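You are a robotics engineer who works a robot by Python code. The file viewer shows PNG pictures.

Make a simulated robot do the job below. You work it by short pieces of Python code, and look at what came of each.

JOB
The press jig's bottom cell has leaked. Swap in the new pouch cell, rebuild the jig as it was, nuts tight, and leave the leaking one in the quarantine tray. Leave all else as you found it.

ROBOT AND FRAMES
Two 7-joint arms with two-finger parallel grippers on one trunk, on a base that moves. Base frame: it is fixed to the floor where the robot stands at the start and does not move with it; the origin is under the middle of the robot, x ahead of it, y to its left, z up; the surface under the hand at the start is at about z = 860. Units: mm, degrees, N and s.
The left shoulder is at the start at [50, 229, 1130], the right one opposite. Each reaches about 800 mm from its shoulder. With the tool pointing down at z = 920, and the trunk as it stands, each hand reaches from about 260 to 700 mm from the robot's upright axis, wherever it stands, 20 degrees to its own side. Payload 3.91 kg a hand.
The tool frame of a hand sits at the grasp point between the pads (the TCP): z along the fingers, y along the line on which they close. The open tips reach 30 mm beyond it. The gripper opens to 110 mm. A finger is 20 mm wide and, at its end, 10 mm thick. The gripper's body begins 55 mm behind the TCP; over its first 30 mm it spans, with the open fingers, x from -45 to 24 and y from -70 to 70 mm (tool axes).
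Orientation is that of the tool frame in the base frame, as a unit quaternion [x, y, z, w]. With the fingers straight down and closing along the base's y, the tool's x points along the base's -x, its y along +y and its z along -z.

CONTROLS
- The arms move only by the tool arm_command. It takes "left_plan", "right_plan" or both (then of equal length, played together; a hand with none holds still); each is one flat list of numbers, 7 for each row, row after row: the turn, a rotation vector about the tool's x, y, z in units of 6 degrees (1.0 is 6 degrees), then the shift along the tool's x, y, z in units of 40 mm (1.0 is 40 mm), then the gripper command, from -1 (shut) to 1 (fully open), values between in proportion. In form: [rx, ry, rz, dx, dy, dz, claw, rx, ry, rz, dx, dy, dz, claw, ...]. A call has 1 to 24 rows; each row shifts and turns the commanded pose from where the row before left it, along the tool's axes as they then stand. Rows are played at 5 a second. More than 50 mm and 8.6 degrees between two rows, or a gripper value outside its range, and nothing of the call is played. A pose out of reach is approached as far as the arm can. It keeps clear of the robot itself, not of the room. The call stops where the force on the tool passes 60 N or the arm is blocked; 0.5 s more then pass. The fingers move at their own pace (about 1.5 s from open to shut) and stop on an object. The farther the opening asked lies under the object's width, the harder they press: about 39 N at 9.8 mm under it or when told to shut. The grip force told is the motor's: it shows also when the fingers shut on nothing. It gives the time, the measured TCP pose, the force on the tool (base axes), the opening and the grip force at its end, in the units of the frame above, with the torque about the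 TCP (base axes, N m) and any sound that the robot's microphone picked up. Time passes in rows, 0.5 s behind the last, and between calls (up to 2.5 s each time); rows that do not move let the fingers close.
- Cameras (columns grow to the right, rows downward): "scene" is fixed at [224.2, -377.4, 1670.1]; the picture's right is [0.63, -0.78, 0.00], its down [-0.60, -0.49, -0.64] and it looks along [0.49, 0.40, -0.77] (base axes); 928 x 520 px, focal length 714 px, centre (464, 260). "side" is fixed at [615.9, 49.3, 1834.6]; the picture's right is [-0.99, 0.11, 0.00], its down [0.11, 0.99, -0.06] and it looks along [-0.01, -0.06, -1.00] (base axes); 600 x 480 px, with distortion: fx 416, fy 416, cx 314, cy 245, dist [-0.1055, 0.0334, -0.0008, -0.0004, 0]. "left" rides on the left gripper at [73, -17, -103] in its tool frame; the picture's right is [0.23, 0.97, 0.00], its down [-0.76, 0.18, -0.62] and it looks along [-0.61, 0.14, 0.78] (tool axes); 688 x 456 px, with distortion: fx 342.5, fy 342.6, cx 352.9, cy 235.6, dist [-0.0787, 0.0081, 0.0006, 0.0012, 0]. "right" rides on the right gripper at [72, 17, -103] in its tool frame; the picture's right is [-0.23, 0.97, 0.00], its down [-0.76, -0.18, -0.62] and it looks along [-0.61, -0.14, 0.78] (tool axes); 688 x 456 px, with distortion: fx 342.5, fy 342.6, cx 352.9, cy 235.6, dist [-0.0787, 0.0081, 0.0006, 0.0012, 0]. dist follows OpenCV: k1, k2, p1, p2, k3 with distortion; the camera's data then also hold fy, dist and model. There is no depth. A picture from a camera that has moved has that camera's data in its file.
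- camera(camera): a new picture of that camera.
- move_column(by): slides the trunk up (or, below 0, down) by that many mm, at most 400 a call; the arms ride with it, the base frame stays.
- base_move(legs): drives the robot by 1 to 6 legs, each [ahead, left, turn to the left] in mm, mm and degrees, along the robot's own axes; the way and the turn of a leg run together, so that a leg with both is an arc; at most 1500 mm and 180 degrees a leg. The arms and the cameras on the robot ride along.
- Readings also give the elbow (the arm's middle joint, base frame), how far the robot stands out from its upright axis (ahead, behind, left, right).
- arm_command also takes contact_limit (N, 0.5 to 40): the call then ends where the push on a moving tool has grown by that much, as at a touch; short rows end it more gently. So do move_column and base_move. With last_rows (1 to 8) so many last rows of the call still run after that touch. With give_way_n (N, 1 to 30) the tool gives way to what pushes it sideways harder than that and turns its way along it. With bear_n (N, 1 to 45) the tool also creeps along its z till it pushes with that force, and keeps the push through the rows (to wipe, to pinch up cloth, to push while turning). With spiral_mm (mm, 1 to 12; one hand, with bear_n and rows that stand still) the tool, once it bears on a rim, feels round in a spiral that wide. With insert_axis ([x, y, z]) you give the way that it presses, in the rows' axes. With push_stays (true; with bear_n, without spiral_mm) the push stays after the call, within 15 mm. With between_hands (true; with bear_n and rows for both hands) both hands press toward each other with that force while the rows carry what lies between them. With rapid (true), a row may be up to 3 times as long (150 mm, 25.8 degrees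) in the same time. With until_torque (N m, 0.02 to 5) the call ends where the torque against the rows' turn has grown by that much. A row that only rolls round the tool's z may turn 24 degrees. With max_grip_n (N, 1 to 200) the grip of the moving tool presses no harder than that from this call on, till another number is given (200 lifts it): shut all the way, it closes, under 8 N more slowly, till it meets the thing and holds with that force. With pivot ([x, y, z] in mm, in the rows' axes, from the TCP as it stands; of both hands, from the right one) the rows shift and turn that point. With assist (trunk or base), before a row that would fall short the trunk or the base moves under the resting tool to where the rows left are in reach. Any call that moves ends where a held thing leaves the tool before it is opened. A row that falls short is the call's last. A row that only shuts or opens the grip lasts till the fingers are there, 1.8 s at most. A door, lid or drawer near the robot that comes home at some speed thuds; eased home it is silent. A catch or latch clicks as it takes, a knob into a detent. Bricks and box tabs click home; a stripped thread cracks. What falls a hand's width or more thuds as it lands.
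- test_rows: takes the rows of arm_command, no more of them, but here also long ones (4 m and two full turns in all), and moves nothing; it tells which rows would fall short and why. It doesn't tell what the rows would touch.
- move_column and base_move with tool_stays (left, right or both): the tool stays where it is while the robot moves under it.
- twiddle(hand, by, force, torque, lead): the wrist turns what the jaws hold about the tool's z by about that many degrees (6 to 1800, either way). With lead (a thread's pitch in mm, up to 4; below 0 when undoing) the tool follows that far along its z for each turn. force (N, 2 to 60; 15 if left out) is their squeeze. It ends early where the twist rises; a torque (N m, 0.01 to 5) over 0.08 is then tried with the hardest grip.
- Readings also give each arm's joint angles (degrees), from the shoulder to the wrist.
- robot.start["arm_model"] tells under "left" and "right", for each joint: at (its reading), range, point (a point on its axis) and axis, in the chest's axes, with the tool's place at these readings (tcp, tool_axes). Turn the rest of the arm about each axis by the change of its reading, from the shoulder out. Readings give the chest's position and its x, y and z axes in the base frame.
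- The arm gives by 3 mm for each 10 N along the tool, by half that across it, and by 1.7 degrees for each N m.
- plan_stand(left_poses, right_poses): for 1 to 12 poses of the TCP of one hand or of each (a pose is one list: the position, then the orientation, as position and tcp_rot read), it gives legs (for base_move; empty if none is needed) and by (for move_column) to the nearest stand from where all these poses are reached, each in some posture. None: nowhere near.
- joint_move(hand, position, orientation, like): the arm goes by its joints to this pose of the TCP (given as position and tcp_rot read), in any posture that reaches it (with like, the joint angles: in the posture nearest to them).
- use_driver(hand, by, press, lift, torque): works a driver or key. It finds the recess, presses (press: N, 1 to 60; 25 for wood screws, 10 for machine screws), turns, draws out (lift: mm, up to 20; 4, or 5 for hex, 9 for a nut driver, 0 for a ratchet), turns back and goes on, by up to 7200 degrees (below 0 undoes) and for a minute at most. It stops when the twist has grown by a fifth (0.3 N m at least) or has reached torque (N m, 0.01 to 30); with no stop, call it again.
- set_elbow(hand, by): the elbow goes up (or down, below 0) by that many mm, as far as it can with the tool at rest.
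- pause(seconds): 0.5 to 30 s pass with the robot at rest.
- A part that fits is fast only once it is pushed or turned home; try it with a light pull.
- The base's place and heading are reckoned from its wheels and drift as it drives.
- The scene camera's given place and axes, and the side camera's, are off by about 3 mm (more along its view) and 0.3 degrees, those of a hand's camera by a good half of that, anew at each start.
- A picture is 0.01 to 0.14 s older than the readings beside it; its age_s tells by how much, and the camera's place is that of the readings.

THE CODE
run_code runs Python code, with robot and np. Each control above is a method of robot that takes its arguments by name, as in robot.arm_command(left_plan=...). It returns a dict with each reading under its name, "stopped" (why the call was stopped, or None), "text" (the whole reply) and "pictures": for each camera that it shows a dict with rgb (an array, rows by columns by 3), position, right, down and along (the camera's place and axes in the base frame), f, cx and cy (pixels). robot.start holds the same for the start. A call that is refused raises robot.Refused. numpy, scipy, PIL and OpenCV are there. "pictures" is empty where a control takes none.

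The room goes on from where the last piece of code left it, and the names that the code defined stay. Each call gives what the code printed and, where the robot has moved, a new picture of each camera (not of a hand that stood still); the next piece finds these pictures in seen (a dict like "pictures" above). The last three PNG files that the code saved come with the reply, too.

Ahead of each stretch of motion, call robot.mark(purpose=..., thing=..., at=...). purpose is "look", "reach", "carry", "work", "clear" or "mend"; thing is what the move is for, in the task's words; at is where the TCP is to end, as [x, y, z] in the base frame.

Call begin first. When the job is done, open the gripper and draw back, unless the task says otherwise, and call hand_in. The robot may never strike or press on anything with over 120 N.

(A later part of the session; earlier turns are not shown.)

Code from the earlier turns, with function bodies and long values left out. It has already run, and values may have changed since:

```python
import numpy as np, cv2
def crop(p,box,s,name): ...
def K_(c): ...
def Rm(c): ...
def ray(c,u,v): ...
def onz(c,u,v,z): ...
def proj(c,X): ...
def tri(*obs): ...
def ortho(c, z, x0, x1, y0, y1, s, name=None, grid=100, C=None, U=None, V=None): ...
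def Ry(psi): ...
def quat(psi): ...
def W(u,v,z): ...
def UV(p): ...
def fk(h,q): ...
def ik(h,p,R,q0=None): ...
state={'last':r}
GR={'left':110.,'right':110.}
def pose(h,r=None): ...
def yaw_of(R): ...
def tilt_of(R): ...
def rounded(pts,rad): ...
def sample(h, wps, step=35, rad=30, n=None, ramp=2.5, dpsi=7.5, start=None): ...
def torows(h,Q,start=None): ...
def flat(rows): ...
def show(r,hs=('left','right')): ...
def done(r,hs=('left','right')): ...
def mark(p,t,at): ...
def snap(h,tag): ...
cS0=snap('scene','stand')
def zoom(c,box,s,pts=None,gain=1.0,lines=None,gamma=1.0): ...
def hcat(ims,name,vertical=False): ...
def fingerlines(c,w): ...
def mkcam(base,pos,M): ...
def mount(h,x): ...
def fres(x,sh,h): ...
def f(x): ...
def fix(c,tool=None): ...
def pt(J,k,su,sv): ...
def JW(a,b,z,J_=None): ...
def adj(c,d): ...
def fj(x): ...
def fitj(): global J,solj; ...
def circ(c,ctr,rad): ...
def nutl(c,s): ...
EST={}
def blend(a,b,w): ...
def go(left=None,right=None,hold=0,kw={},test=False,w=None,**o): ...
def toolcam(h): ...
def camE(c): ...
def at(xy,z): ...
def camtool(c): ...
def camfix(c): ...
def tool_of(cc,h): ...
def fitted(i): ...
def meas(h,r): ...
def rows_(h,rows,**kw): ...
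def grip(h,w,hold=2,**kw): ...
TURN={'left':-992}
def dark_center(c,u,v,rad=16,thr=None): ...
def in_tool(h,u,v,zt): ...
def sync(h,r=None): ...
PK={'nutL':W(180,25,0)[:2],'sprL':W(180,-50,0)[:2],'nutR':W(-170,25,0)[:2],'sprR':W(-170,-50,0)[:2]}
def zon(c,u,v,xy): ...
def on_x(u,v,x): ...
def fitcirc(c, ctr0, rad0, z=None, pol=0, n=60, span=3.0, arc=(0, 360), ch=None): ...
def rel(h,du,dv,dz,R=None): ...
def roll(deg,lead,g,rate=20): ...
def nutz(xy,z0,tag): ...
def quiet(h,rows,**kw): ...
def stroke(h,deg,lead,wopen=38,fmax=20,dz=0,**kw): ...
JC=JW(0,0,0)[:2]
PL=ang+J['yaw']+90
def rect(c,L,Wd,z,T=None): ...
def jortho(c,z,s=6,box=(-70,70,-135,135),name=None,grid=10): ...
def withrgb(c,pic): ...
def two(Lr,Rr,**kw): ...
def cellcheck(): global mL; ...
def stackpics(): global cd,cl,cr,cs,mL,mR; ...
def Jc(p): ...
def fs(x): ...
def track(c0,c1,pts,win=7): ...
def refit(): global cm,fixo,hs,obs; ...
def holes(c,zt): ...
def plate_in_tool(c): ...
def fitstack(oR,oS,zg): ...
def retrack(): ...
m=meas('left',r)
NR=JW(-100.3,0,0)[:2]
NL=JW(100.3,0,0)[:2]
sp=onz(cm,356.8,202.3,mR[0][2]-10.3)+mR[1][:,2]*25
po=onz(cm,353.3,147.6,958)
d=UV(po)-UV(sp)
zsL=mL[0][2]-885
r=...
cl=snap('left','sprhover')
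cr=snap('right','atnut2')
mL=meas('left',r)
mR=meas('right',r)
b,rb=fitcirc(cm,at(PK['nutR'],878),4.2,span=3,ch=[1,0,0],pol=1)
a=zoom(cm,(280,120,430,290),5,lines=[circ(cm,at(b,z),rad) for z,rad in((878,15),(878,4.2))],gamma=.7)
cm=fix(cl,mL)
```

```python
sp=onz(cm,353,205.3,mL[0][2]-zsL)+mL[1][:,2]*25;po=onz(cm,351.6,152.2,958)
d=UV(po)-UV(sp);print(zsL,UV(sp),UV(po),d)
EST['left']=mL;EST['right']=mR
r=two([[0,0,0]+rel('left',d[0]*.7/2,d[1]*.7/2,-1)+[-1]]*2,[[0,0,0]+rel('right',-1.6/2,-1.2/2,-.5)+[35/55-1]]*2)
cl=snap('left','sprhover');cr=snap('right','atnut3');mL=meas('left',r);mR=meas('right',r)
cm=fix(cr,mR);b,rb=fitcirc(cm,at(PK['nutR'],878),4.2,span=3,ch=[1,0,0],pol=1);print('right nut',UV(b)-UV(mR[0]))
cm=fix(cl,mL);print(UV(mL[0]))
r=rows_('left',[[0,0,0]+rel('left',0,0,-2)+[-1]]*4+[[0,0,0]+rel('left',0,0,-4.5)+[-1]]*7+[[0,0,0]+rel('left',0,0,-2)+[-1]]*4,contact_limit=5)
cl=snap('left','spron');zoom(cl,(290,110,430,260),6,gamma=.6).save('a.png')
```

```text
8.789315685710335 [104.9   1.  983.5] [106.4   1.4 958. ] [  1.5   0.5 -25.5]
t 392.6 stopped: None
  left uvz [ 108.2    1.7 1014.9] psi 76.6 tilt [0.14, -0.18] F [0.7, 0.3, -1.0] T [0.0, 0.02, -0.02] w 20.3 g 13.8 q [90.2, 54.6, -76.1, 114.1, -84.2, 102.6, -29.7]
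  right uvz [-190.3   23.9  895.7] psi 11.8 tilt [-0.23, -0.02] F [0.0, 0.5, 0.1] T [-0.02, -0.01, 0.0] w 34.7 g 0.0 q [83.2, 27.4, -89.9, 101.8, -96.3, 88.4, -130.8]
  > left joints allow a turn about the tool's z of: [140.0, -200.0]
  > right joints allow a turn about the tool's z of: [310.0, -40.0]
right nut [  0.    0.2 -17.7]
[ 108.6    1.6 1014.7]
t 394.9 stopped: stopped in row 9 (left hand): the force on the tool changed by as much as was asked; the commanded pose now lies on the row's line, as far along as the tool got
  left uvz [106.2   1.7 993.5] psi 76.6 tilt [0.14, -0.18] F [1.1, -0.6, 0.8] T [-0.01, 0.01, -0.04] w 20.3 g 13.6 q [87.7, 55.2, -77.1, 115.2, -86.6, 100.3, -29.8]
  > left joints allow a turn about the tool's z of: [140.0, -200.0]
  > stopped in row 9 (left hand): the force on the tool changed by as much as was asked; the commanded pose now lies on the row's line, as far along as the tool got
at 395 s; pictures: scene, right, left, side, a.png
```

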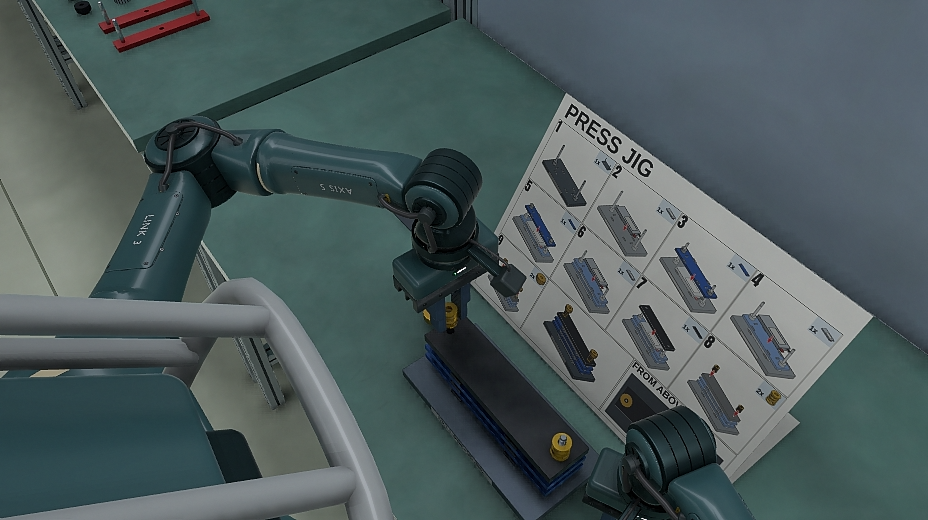

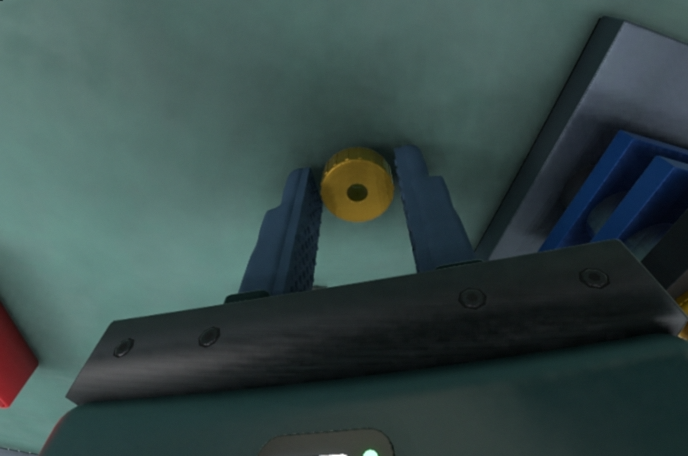

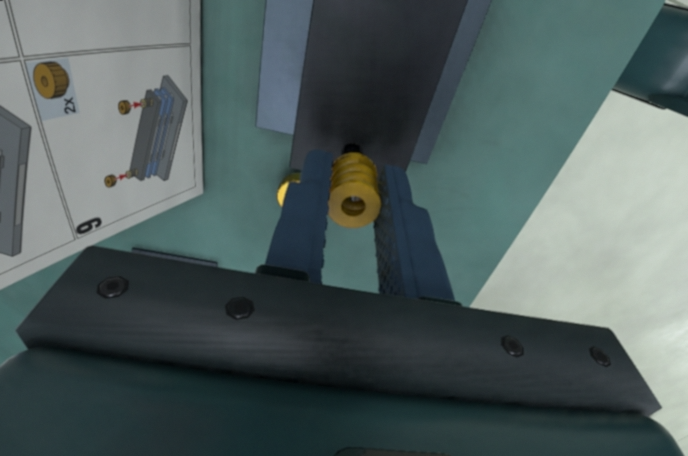

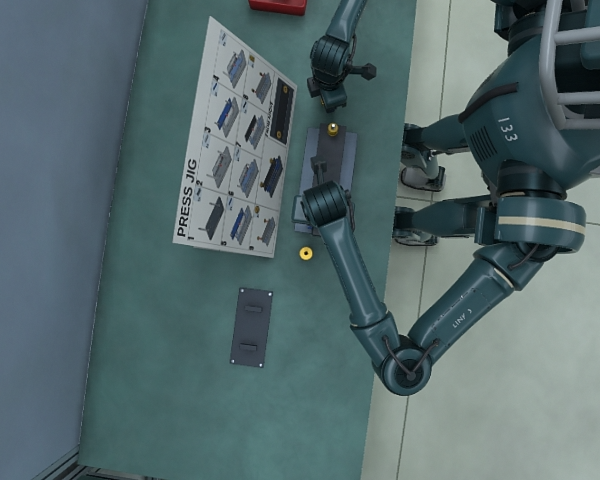

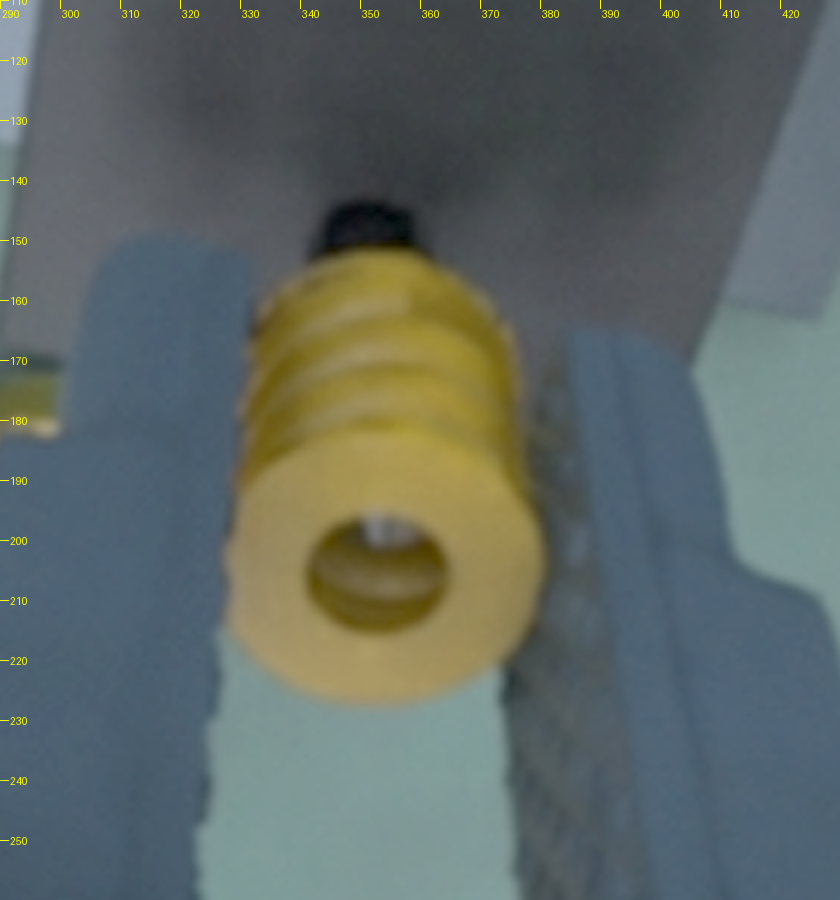

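```python
r=rows_('left',[[0]*6+[-1]]*4,bear_n=6,spiral_mm=1.5,max_grip_n=22)
cl=snap('left','spron');mL=meas('left',r);print(UV(mL[0]))
zoom(cl,(290,110,430,260),6,gamma=.6).save('a.png')
```

```text
t 407.0 stopped: stopped in row 4 (left hand): it sank and bears again, or is held from two sides; the commanded pose is now the measured one
  left uvz [105.1   2.  972.3] psi 76.4 tilt [0.09, 0.07] F [-1.2, 0.3, -0.4] T [-0.01, -0.03, 0.02] w 20.2 g 22.4 q [84.7, 55.0, -77.3, 115.5, -89.3, 98.9, -29.9]
  > left joints allow a turn about the tool's z of: [140.0, -200.0]
  > the left tool went since the first touch: [0.5, -1.3, -19.7]
  > stopped in row 4 (left hand): it sank and bears again, or is held from two sides; the commanded pose is now the measured one
[105.7   1.7 973.4]
at 407 s; pictures: scene, left, side, a.png
```

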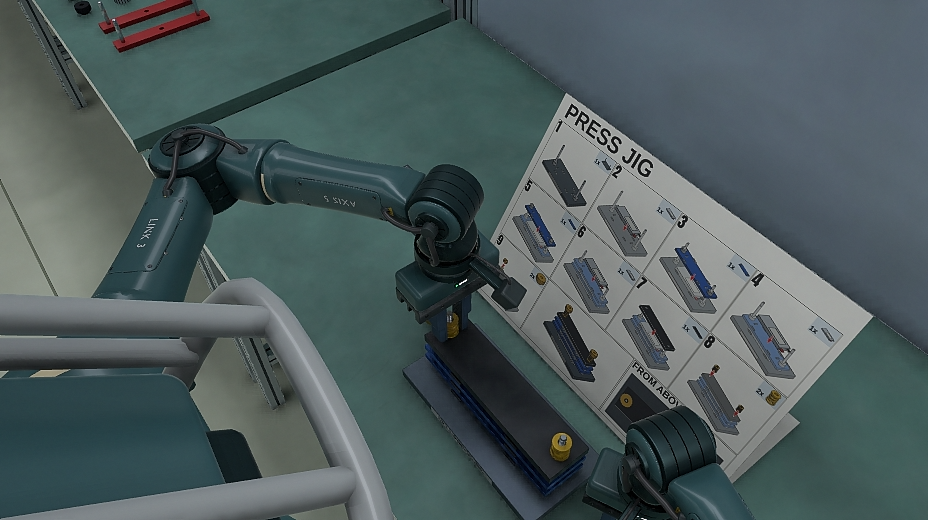

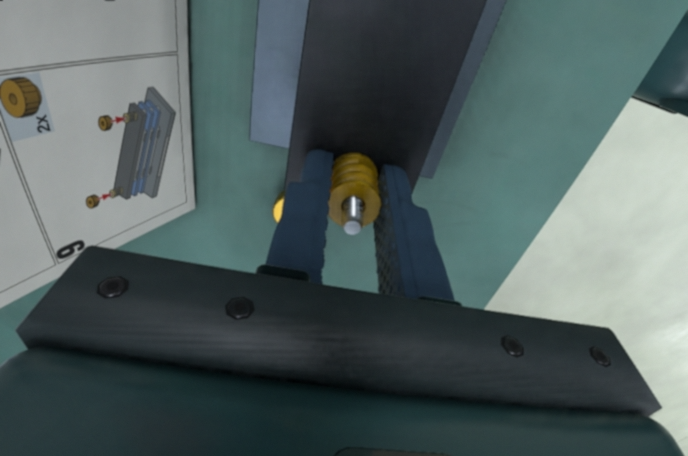

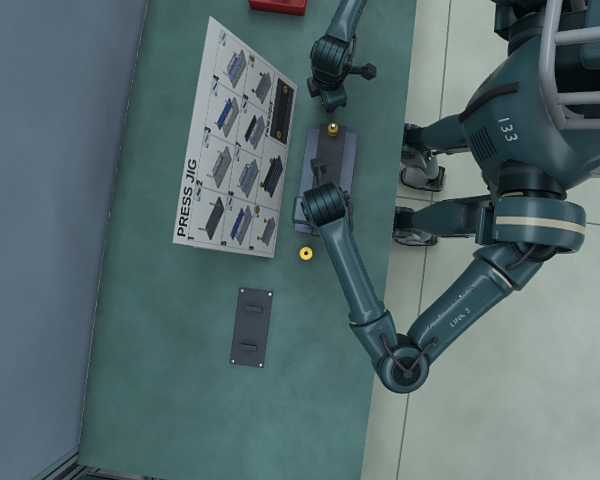

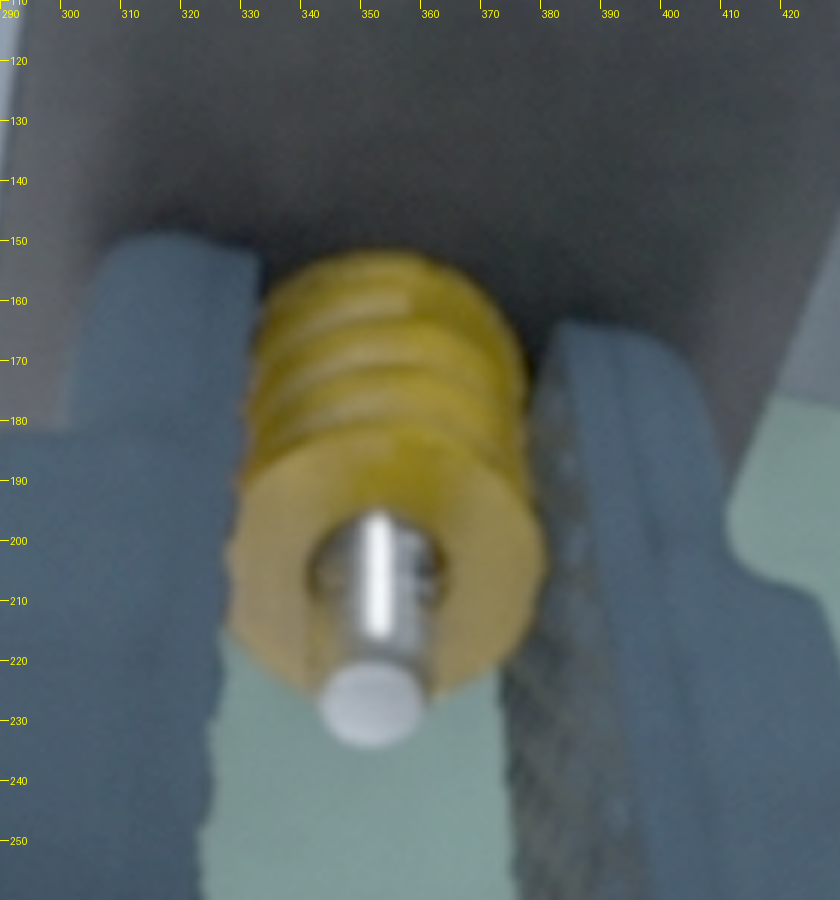

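```python
mark('reach','right nut',at(PK['nutR'],895.5))
r=two([[0]*6+[34/55-1]]*3,[[0]*6+[-1]]*3,max_grip_n=25);GR['left']=34;GR['right']=0
cr=snap('right','nutheld2');mL=meas('left',r);mR=meas('right',r);znR=mR[0][2]-878;print(znR,dark_center(cr,356,192))
EST['left']=mL;EST['right']=(mR[0],blend((mR[0],Ry(12)),mR,.5)[1])
mark('carry','right nut',at(NR,1004.8))
r=go(left=[(at(NL,1028),PL,36),(at(PK['nutL'],1028),90,44),(at(PK['nutL'],897),90,42)],right=[(at(mR[0],1032),12,0),(at(NR,1032),12,0),(at(NR,1019),12,0)],step=28,rad=30,ramp=3,w=.3)
cl=snap('left','atnut2');cr=snap('right','nuthover');mL=meas('left',r);mR=meas('right',r);print(UV(mL[0]),UV(mR[0]))
cm=fix(cl,mL);bL,rb=fitcirc(cm,at(PK['nutL'],878),4.2,span=3,ch=[1,0,0],pol=1);print('left nut',UV(bL)-UV(mL[0]),rb)
a=zoom(cm,(280,120,430,290),5,lines=[circ(cm,at(bL,z),rad) for z,rad in((878,15),(878,4.2))],gamma=.7)
cm=fix(cr,mR);bR,rb=fitcirc(cm,mR[0]+mR[1][:,2]*znR,4.2,span=2,ch=[1,0,0],pol=1);print('held nut',UV(bR),rb)
hcat([a,zoom(cm,(290,80,430,250),5,lines=[circ(cm,at(NR,z),rad) for z,rad in((939.6,10.5),(964.6,10.5),(978,4))]+[circ(cm,bR,4.2)],gamma=.6)],'a.png')
zoom(cm,(250,0,688,260),3,lines=rect(cm,115,28.6,939.6)+rect(cm,124.9,59.4,875),gamma=.6).save('b.png')
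```

```text
t 408.0 stopped: None
  left uvz [105.1   2.  972.3] psi 76.4 tilt [0.09, 0.07] F [-0.1, -0.5, 0.3] T [-0.04, -0.03, 0.05] w 33.9 g 0.1 q [84.7, 55.0, -77.3, 115.5, -89.3, 98.9, -29.9]
  right uvz [-190.4   24.   895.8] psi 11.7 tilt [-0.23, -0.02] F [0.3, -0.1, 0.1] T [0.01, 0.0, 0.01] w 28.3 g 22.3 q [83.2, 27.4, -89.9, 101.8, -96.3, 88.5, -130.8]
  > left joints allow a turn about the tool's z of: [140.0, -200.0]
  > right joints allow a turn about the tool's z of: [310.0, -40.0]
17.75453916480683 (np.float64(356.43960923623445), np.float64(191.7239279370718))
t 410.8 stopped: None
  left uvz [179.9  27.4 896.7] psi 89.7 tilt [0.16, -0.16] F [-0.6, -0.3, -0.2] T [-0.01, -0.01, -0.02] w 43.0 g 0.0 q [78.1, 62.9, -82.8, 107.8, -96.2, 88.2, -32.0]
  right uvz [ -94.9    2.9 1017.8] psi 11.7 tilt [-0.23, -0.02] F [-0.2, -0.2, -1.4] T [-0.03, -0.01, -0.01] w 28.3 g 22.4 q [96.2, 10.6, -82.6, 93.1, -83.2, 98.3, -121.9]
  > left joints allow a turn about the tool's z of: [140.0, -200.0]
  > right joints allow a turn about the tool's z of: [330.0, -50.0]
   left rows 12 meas-target [0.7 1.2 0.5] tcp-target [ 0.3  1.8 -0.3] rot [-0.06, -0.02, -0.27]
   right rows 12 meas-target [-0.4  0.7 -0.3] tcp-target [-0.5  0.8 -1.2] rot [-0.04, 0.08, -0.07]
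[180.2  26.8 897.5] [ -94.8    2.8 1018.7]
left nut [ -0.9  -0.4 -19.5] 4.296364032128316
held nut [ -94.6    3.1 1001. ] 4.245380895229259
at 411 s; pictures: scene, right, left, side, a.png, b.png
```

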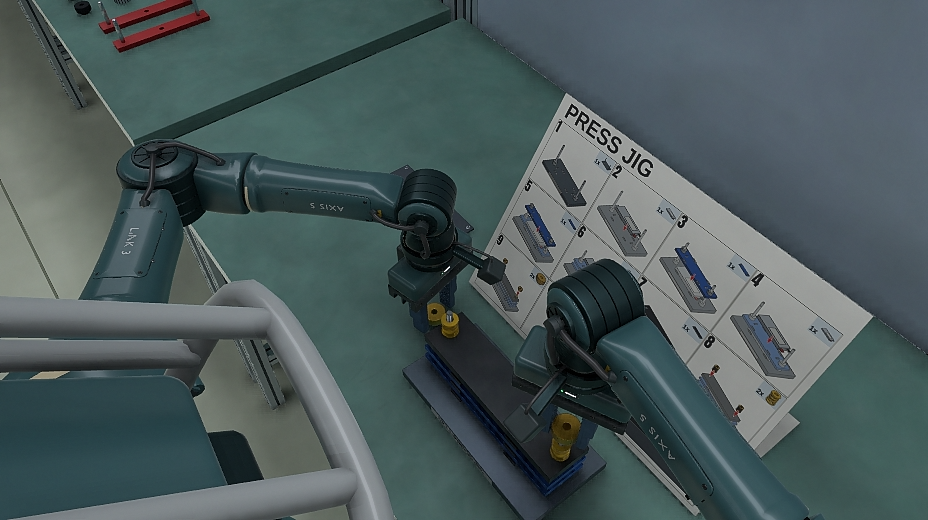

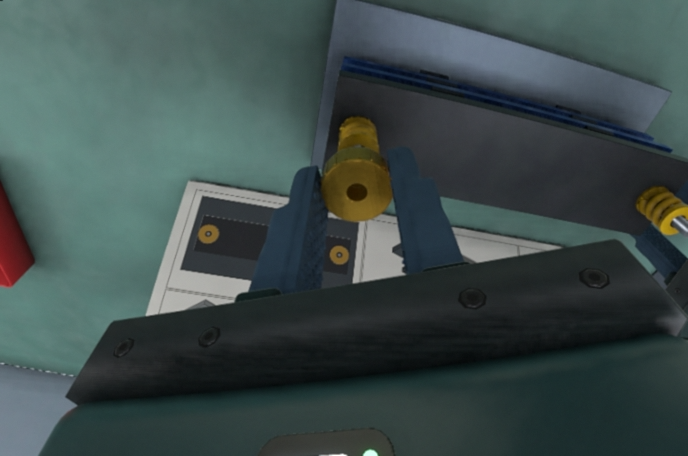

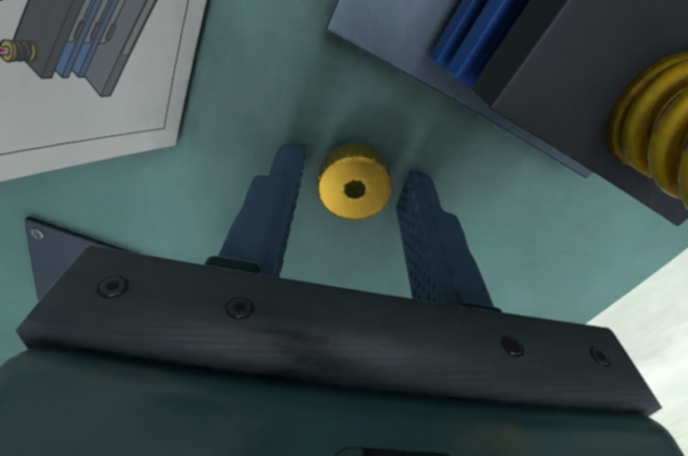

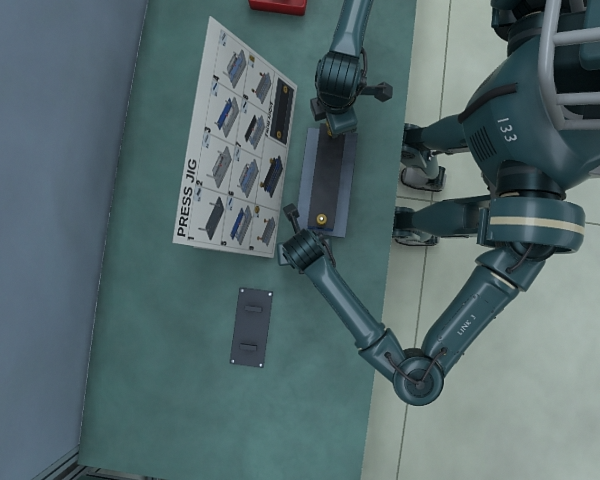

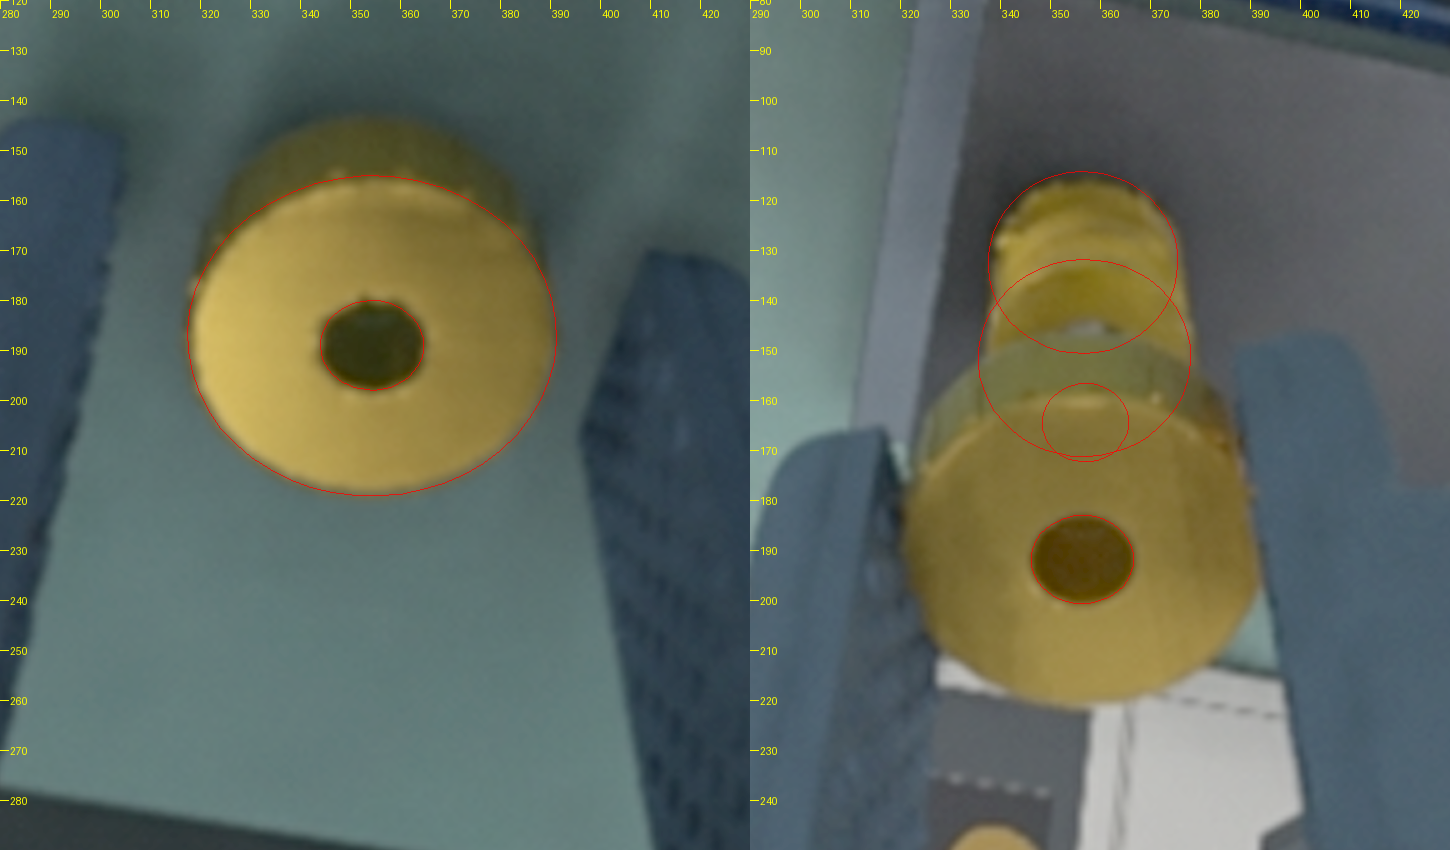

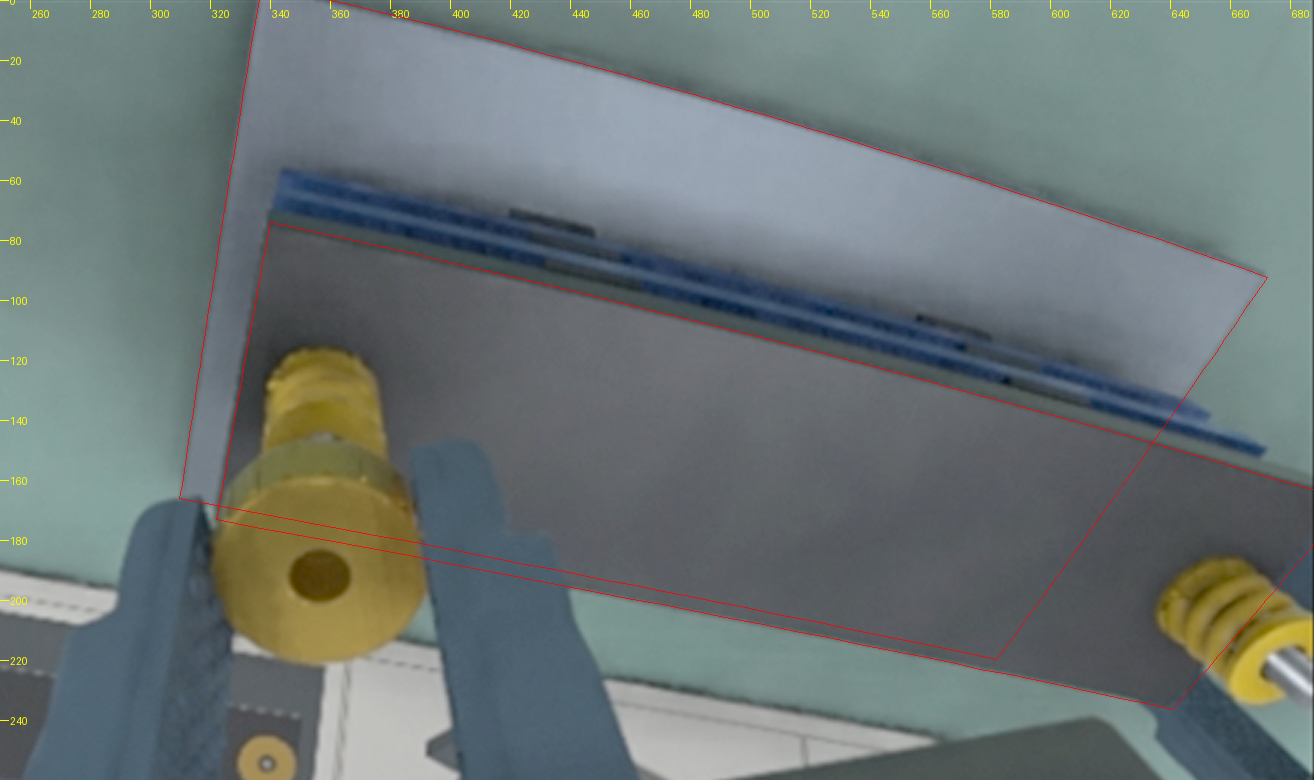

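```python
EST['left']=mL;EST['right']=mR
r=two([[0,0,0]+rel('left',-.3,-.1,-1.2)+[35/55-1]]+[[0]*6+[-1]]*2,[[0,0,0]+rel('right',0,-.5,-2)+[-1]]+[[0]*6+[-1]]*2,max_grip_n=25);GR['left']=0
cl=snap('left','nutheld2');mL=meas('left',r);znL=mL[0][2]-878;print(znL,dark_center(cl,354,192))
r=rows_('right',[[0,0,0]+rel('right',0,0,-2)+[-1]]*9,contact_limit=4)
mR=meas('right',r);print(UV(mR[0]),'nut top',mR[0][2]-znR)
cr=snap('right','nuton');cs=snap('scene','nuton')
hcat([zoom(cr,(290,110,430,260),5,gamma=.6),zoom(cs,(535,405,595,470),10,gamma=.7)],'a.png')
```

```text
t 412.1 stopped: None
  left uvz [179.1  26.4 894.9] psi 89.7 tilt [0.16, -0.16] F [0.5, 0.1, 0.6] T [-0.02, 0.0, -0.03] w 28.4 g 22.4 q [77.8, 63.0, -82.8, 108.1, -96.4, 88.1, -31.8]
  right uvz [ -93.8    3.  1016.6] psi 11.7 tilt [-0.23, -0.02] F [-0.4, -0.7, -2.0] T [0.01, 0.04, -0.02] w 28.3 g 22.1 q [96.0, 10.4, -82.8, 93.1, -83.4, 98.1, -121.8]
  > left joints allow a turn about the tool's z of: [140.0, -200.0]
  > right joints allow a turn about the tool's z of: [330.0, -50.0]
17.262275261227387 (np.float64(353.5386432822936), np.float64(190.6304466354673))
t 414.2 stopped: stopped in row 8 (right hand): the force on the tool changed by as much as was asked; the commanded pose now lies on the row's line, as far along as the tool got
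  right uvz [ -93.2    1.2 1005.7] psi 11.8 tilt [-0.35, 0.08] F [-2.2, 1.4, 0.5] T [0.1, 0.06, 0.01] w 28.3 g 22.0 q [94.9, 10.9, -83.5, 93.9, -84.4, 97.1, -121.7]
  > right joints allow a turn about the tool's z of: [330.0, -50.0]
  > stopped in row 8 (right hand): the force on the tool changed by as much as was asked; the commanded pose now lies on the row's line, as far along as the tool got
[ -93.3    2.  1005.9] nut top 988.1919375438918
at 414 s; pictures: scene, right, left, side, a.png
```

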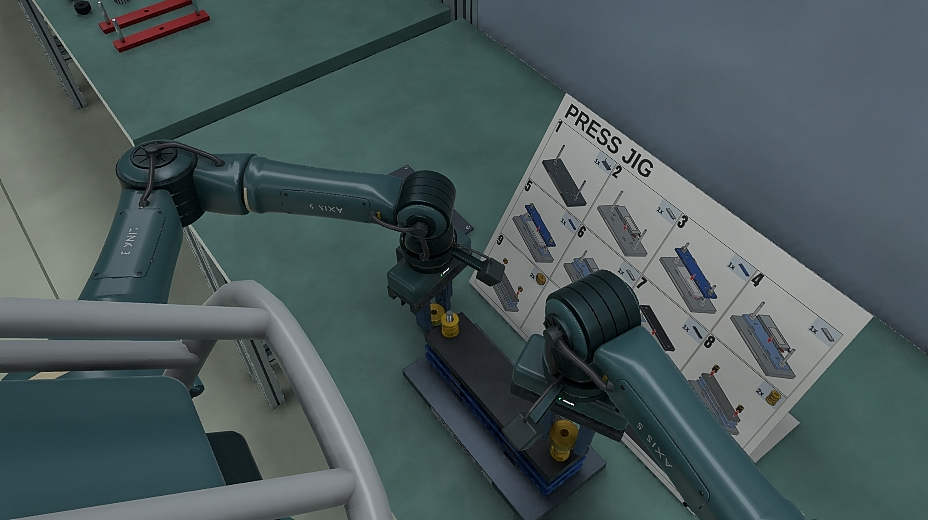

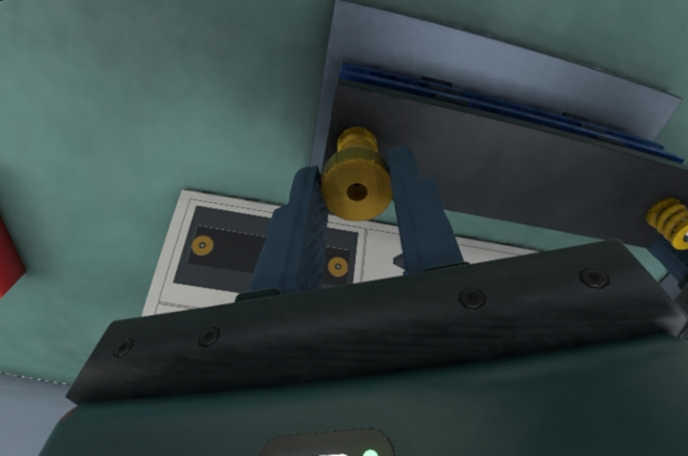

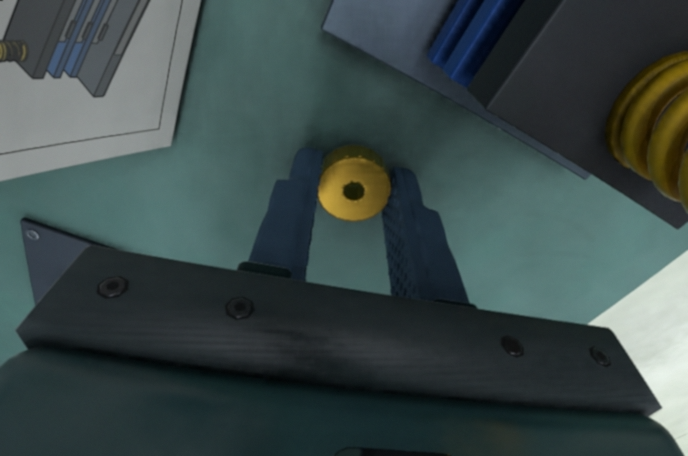

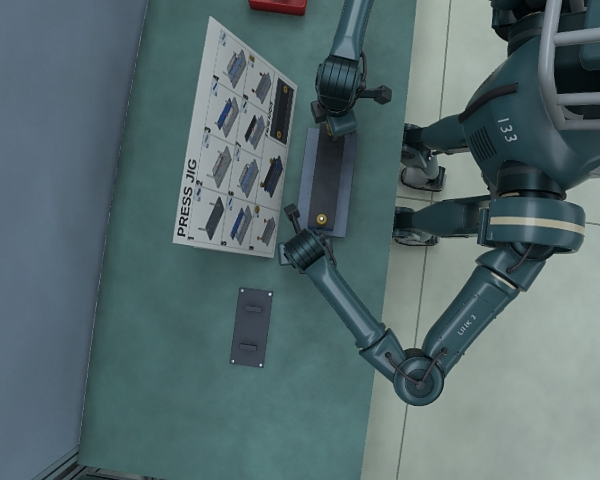

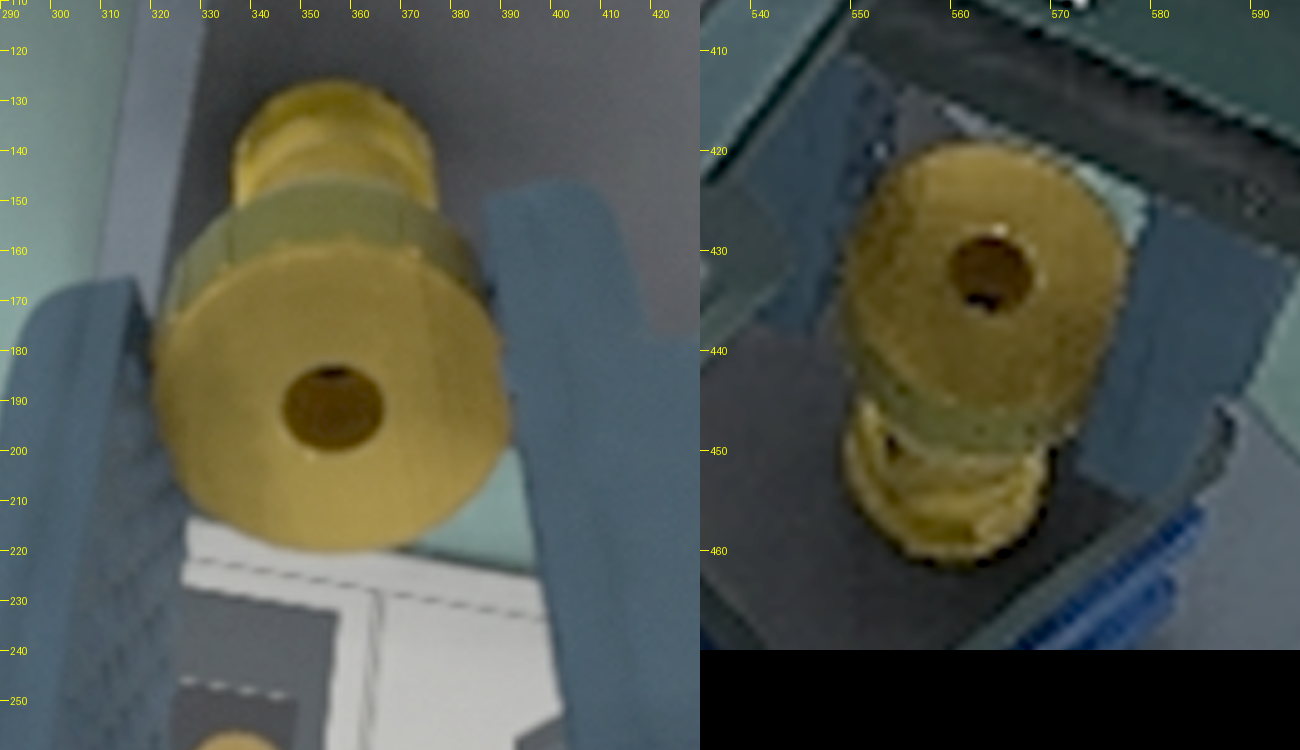

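```python
mark('work','right nut',at(NR,1000))
r=rows_('right',roll(240,0,-1,rate=15),bear_n=3,until_torque=0.2)
TURN['right']=240
def nutstate(h,xy,zn):
    m=meas(h,state['last']);c=snap(h,'screw');cm=fix(c,m)
    b,rb=fitcirc(cm,m[0]+m[1][:,2]*zn,4.2,span=2.5,ch=[1,0,0],pol=1)
    uv=proj(cm,b)[0];z=zon(cm,*uv,xy);print('   tcp z %.1f  nut px'%m[0][2],uv,'nut z by ray %.1f'%z);return c
cr=nutstate('right',NR,znR);cs=snap('scene','screw')
hcat([zoom(cr,(290,110,430,260),5,gamma=.6),zoom(cs,(535,405,595,470),10,gamma=.7)],'a.png')
```

```text
t 418.0 stopped: None
  right uvz [ -95.3    4.  1005.1] psi 132.1 tilt [0.09, 0.21] F [0.3, 3.5, 2.4] T [-0.08, 0.02, 0.03] w 28.3 g 22.9 q [102.0, 11.4, -91.8, 94.2, -78.1, 89.5, 117.0]
  > right joints allow a turn about the tool's z of: [90.0, -290.0]
   tcp z 1005.3  nut px [356.7 191.8] nut z by ray 986.6
at 418 s; pictures: scene, right, side, a.png
```

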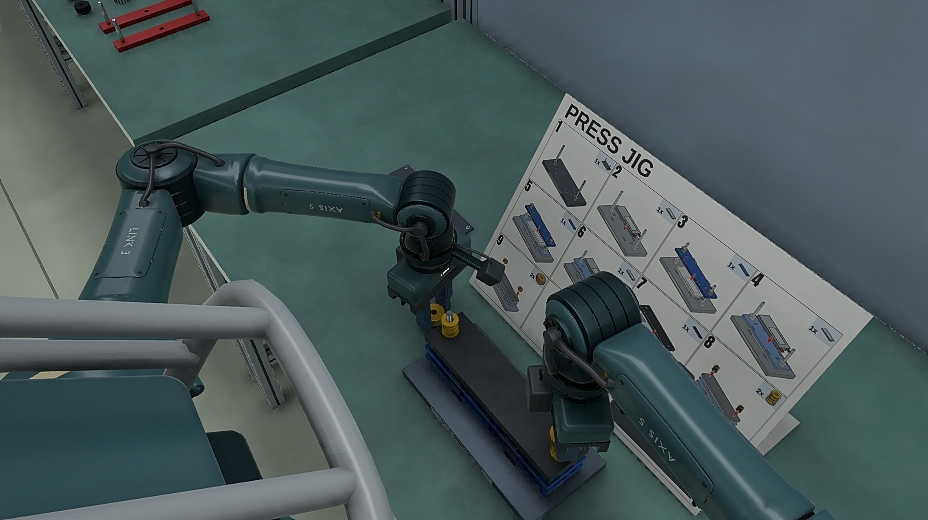

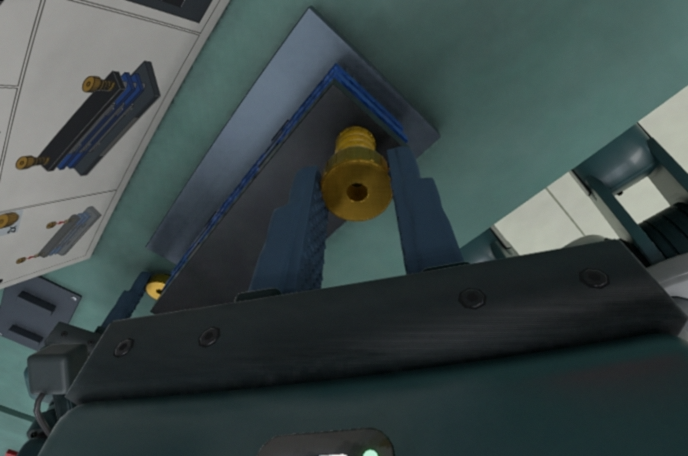

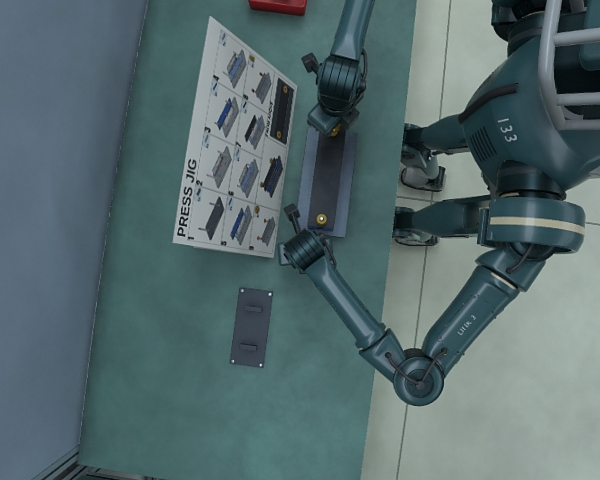

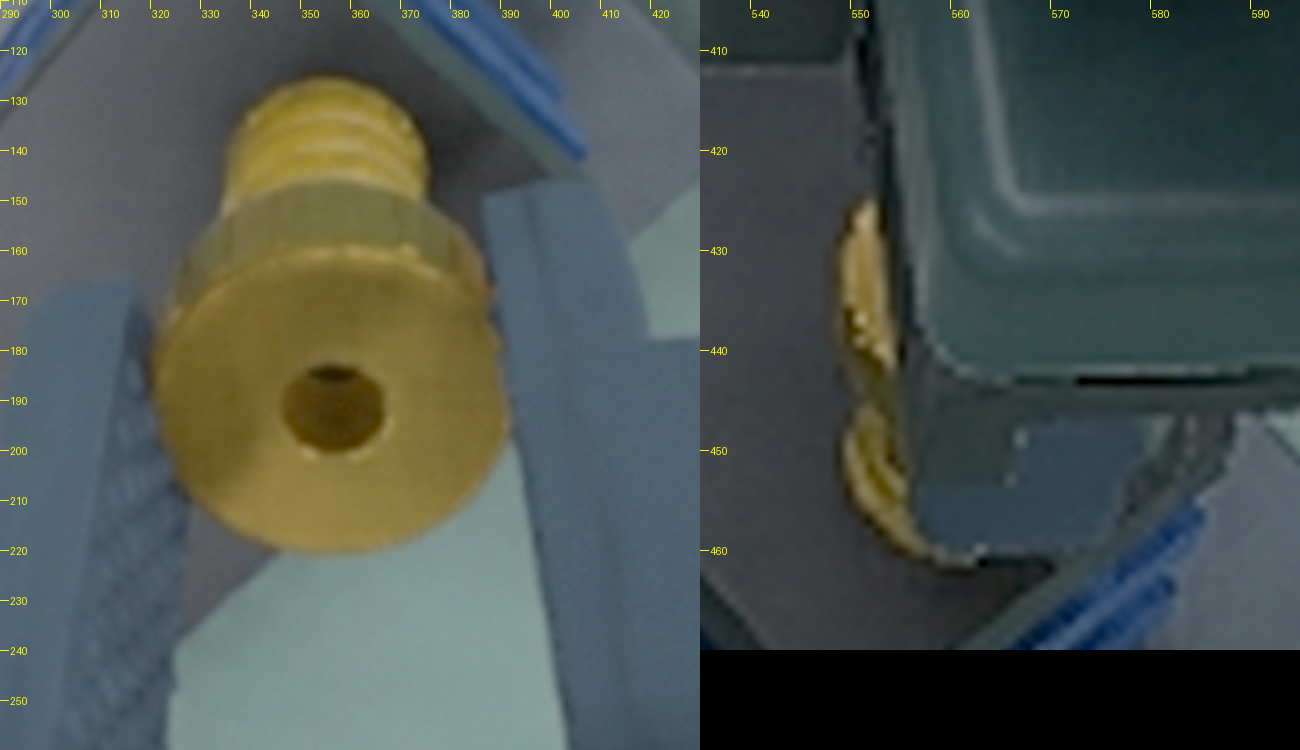

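```python
def tight_stroke(h,xy,back,deg,tq=0.2,rate=15,fmax=30,wopen=38,ctr=True,zgoal=None):
    g=wopen/55-1;bk=roll(-back,0,g,rate=23)
    m=meas(h,state['last']);dz=0 if zgoal is None else float(np.clip(zgoal-m[0][2],-1.5,1.5))
    for b in bk: b[5]=-dz/40/len(bk)
    r=quiet(h,[[0]*6+[g]]+bk+[[0]*6+[-1]],max_grip_n=fmax)
    if r['stopped']: return done(r,(h,))
    c=snap('scene','regrip');PICS.append(c)
    print('   regrip',UV(pose(h)[0]),'psi %.0f'%yaw_of(pose(h)[1]),r[h+'_force'],r[h+'_gripper_width'],r[h+'_grip_force'])
    y0=r[h+'_joint angles'][6]
    r=quiet(h,roll(deg,0,-1,rate=rate),bear_n=3,until_torque=tq);done(r,(h,))
    TURN[h]+=abs(r[h+'_joint angles'][6]-y0);print('   turned',TURN[h]);return r
PICS=[]
for k in range(3):
    r=tight_stroke('right',NR,240,240)
    cr=nutstate('right',NR,znR)
    if r['stopped']: break
hcat([zoom(x,(540,410,590,470),7,gamma=.7) for x in [cS0]+PICS]+[zoom(cr,(300,110,410,230),3.5,gamma=.6)],'a.png')
```

```text
regrip [ -95.     1.3 1002.6] psi 12 [-1.2, 1.6, 0.2] 28.3 26.2
t 426.2 stopped: None
  right uvz [ -94.4    2.4 1002.9] psi 132.0 tilt [0.15, 0.06] F [1.2, 4.5, 3.2] T [-0.09, 0.09, 0.03] w 28.3 g 27.2 q [99.2, 11.3, -89.0, 94.2, -80.9, 92.1, 117.7]
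  > right joints allow a turn about the tool's z of: [90.0, -290.0]
   turned 479.5
   tcp z 1003.3  nut px [357.  193.9] nut z by ray 986.4
   regrip [ -94.6    3.  1001.3] psi 12 [-2.0, 2.1, 0.4] 28.3 26.8
t 434.5 stopped: None
  right uvz [ -94.     3.1 1001. ] psi 132.2 tilt [0.1, -0.05] F [2.3, 2.4, 4.1] T [0.0, 0.03, 0.03] w 28.2 g 26.8 q [97.4, 11.3, -87.2, 94.3, -82.6, 93.6, 117.9]
  > right joints allow a turn about the tool's z of: [50.0, -290.0]
   turned 719.2
   tcp z 1001.4  nut px [356.7 194.4] nut z by ray 985.3
   regrip [-95.    1.3 999.3] psi 12 [-2.9, 2.3, -0.4] 28.5 27.0
t 443.2 stopped: None
  right uvz [-93.8   2.1 997.7] psi 131.8 tilt [0.1, -0.05] F [3.3, 2.0, 2.6] T [-0.03, 0.05, 0.01] w 28.5 g 26.5 q [95.9, 11.2, -85.9, 94.4, -83.9, 94.7, 118.2]
  > right joints allow a turn about the tool's z of: [50.0, -290.0]
   turned 958.9000000000001
   tcp z 998.3  nut px [356.8 197. ] nut z by ray 985.4
at 443 s; pictures: scene, right, side, a.png
```

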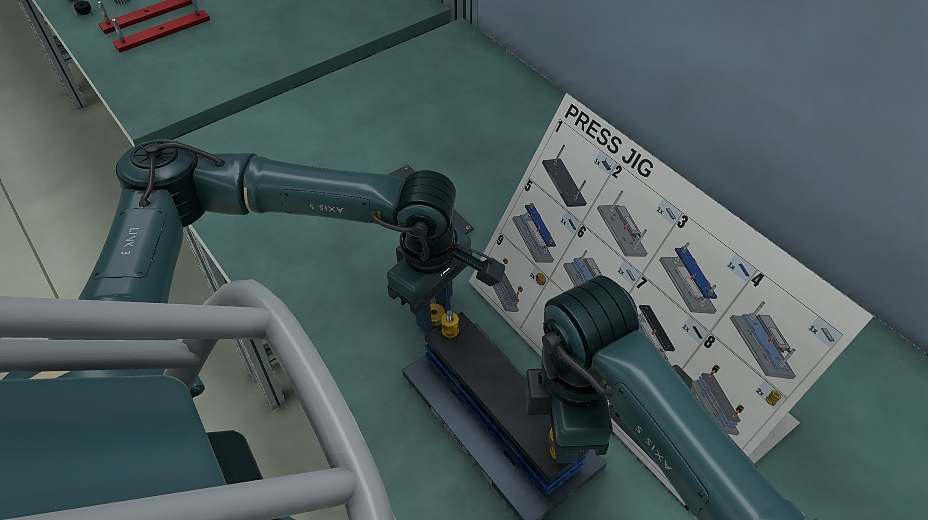

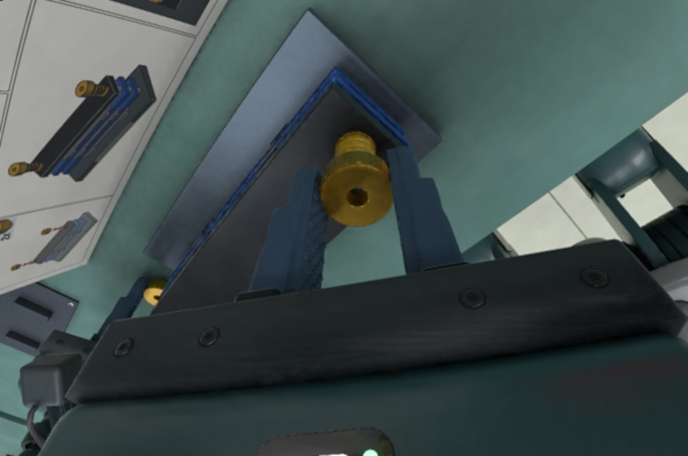

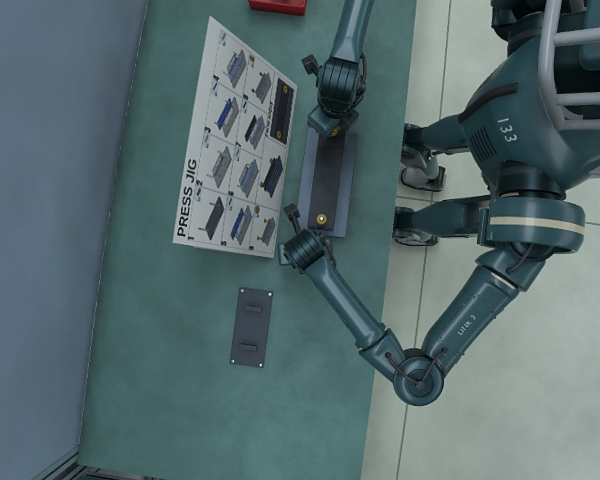

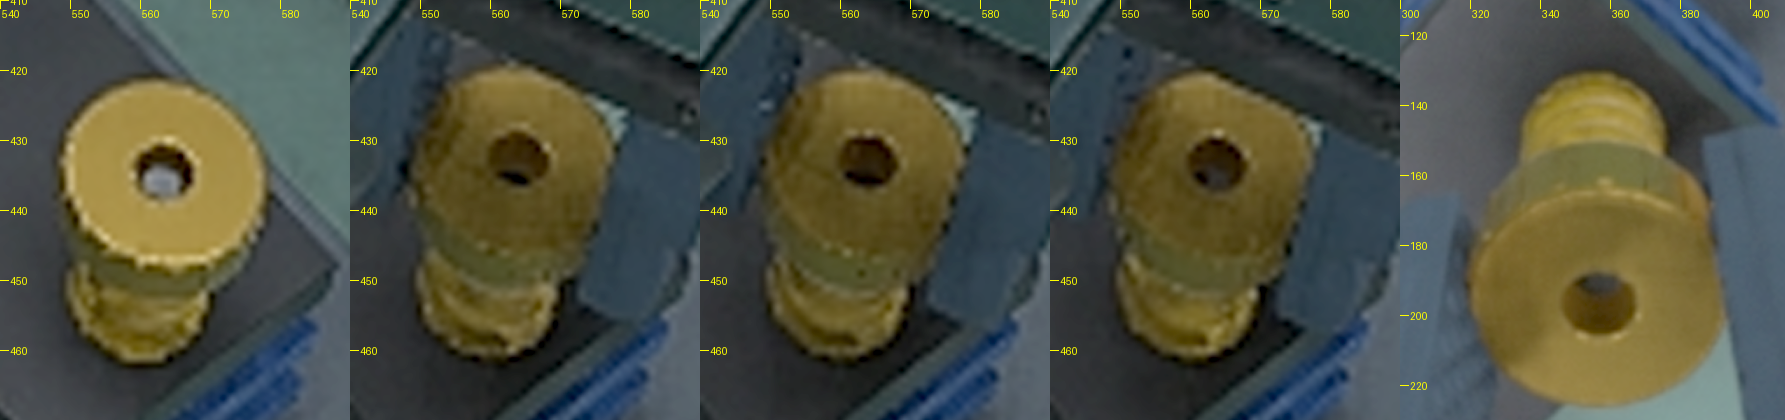

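```python
PICS=[]
for k in range(3):
    r=tight_stroke('right',NR,240,240,tq=.15,rate=11,fmax=18,zgoal=1001)
    cr=nutstate('right',NR,znR)
    if r['stopped']: break
hcat([zoom(x,(540,410,590,470),7,gamma=.7) for x in [cS0]+PICS]+[zoom(cr,(300,110,410,230),3.5,gamma=.6)],'a.png')
```

```text
regrip [-93.5   1.6 998.2] psi 12 [0.1, -0.2, -0.3] 28.7 14.9
t 452.4 stopped: None
  right uvz [-93.5   1.7 997.2] psi 131.6 tilt [0.05, 0.1] F [0.9, 0.2, 2.6] T [0.01, 0.03, 0.05] w 28.7 g 15.2 q [95.3, 11.1, -85.3, 94.3, -84.4, 95.2, 118.6]
  > right joints allow a turn about the tool's z of: [50.0, -290.0]
   turned 1199.3000000000002
   tcp z 997.6  nut px [356.9 195.5] nut z by ray 983.2
   regrip [-94.2   2.1 997.5] psi 12 [0.4, -0.5, 0.4] 28.7 15.4
t 462.8 stopped: stopped in row 23 (right hand): the torque grew by the amount asked; the commanded pose is now the measured one
  right uvz [-93.    0.9 997.6] psi 133.2 tilt [0.15, 0.06] F [-0.4, -0.7, 0.6] T [-0.01, -0.03, -0.14] w 28.6 g 14.7 q [94.4, 11.0, -84.6, 94.5, -85.3, 95.9, 117.2]
  > right joints allow a turn about the tool's z of: [50.0, -280.0]
  > stopped in row 23 (right hand): the torque grew by the amount asked; the commanded pose is now the measured one
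   turned 1438.2000000000003
   tcp z 998.0  nut px [356.7 196.1] nut z by ray 985.7
at 463 s; pictures: scene, side, a.png
```

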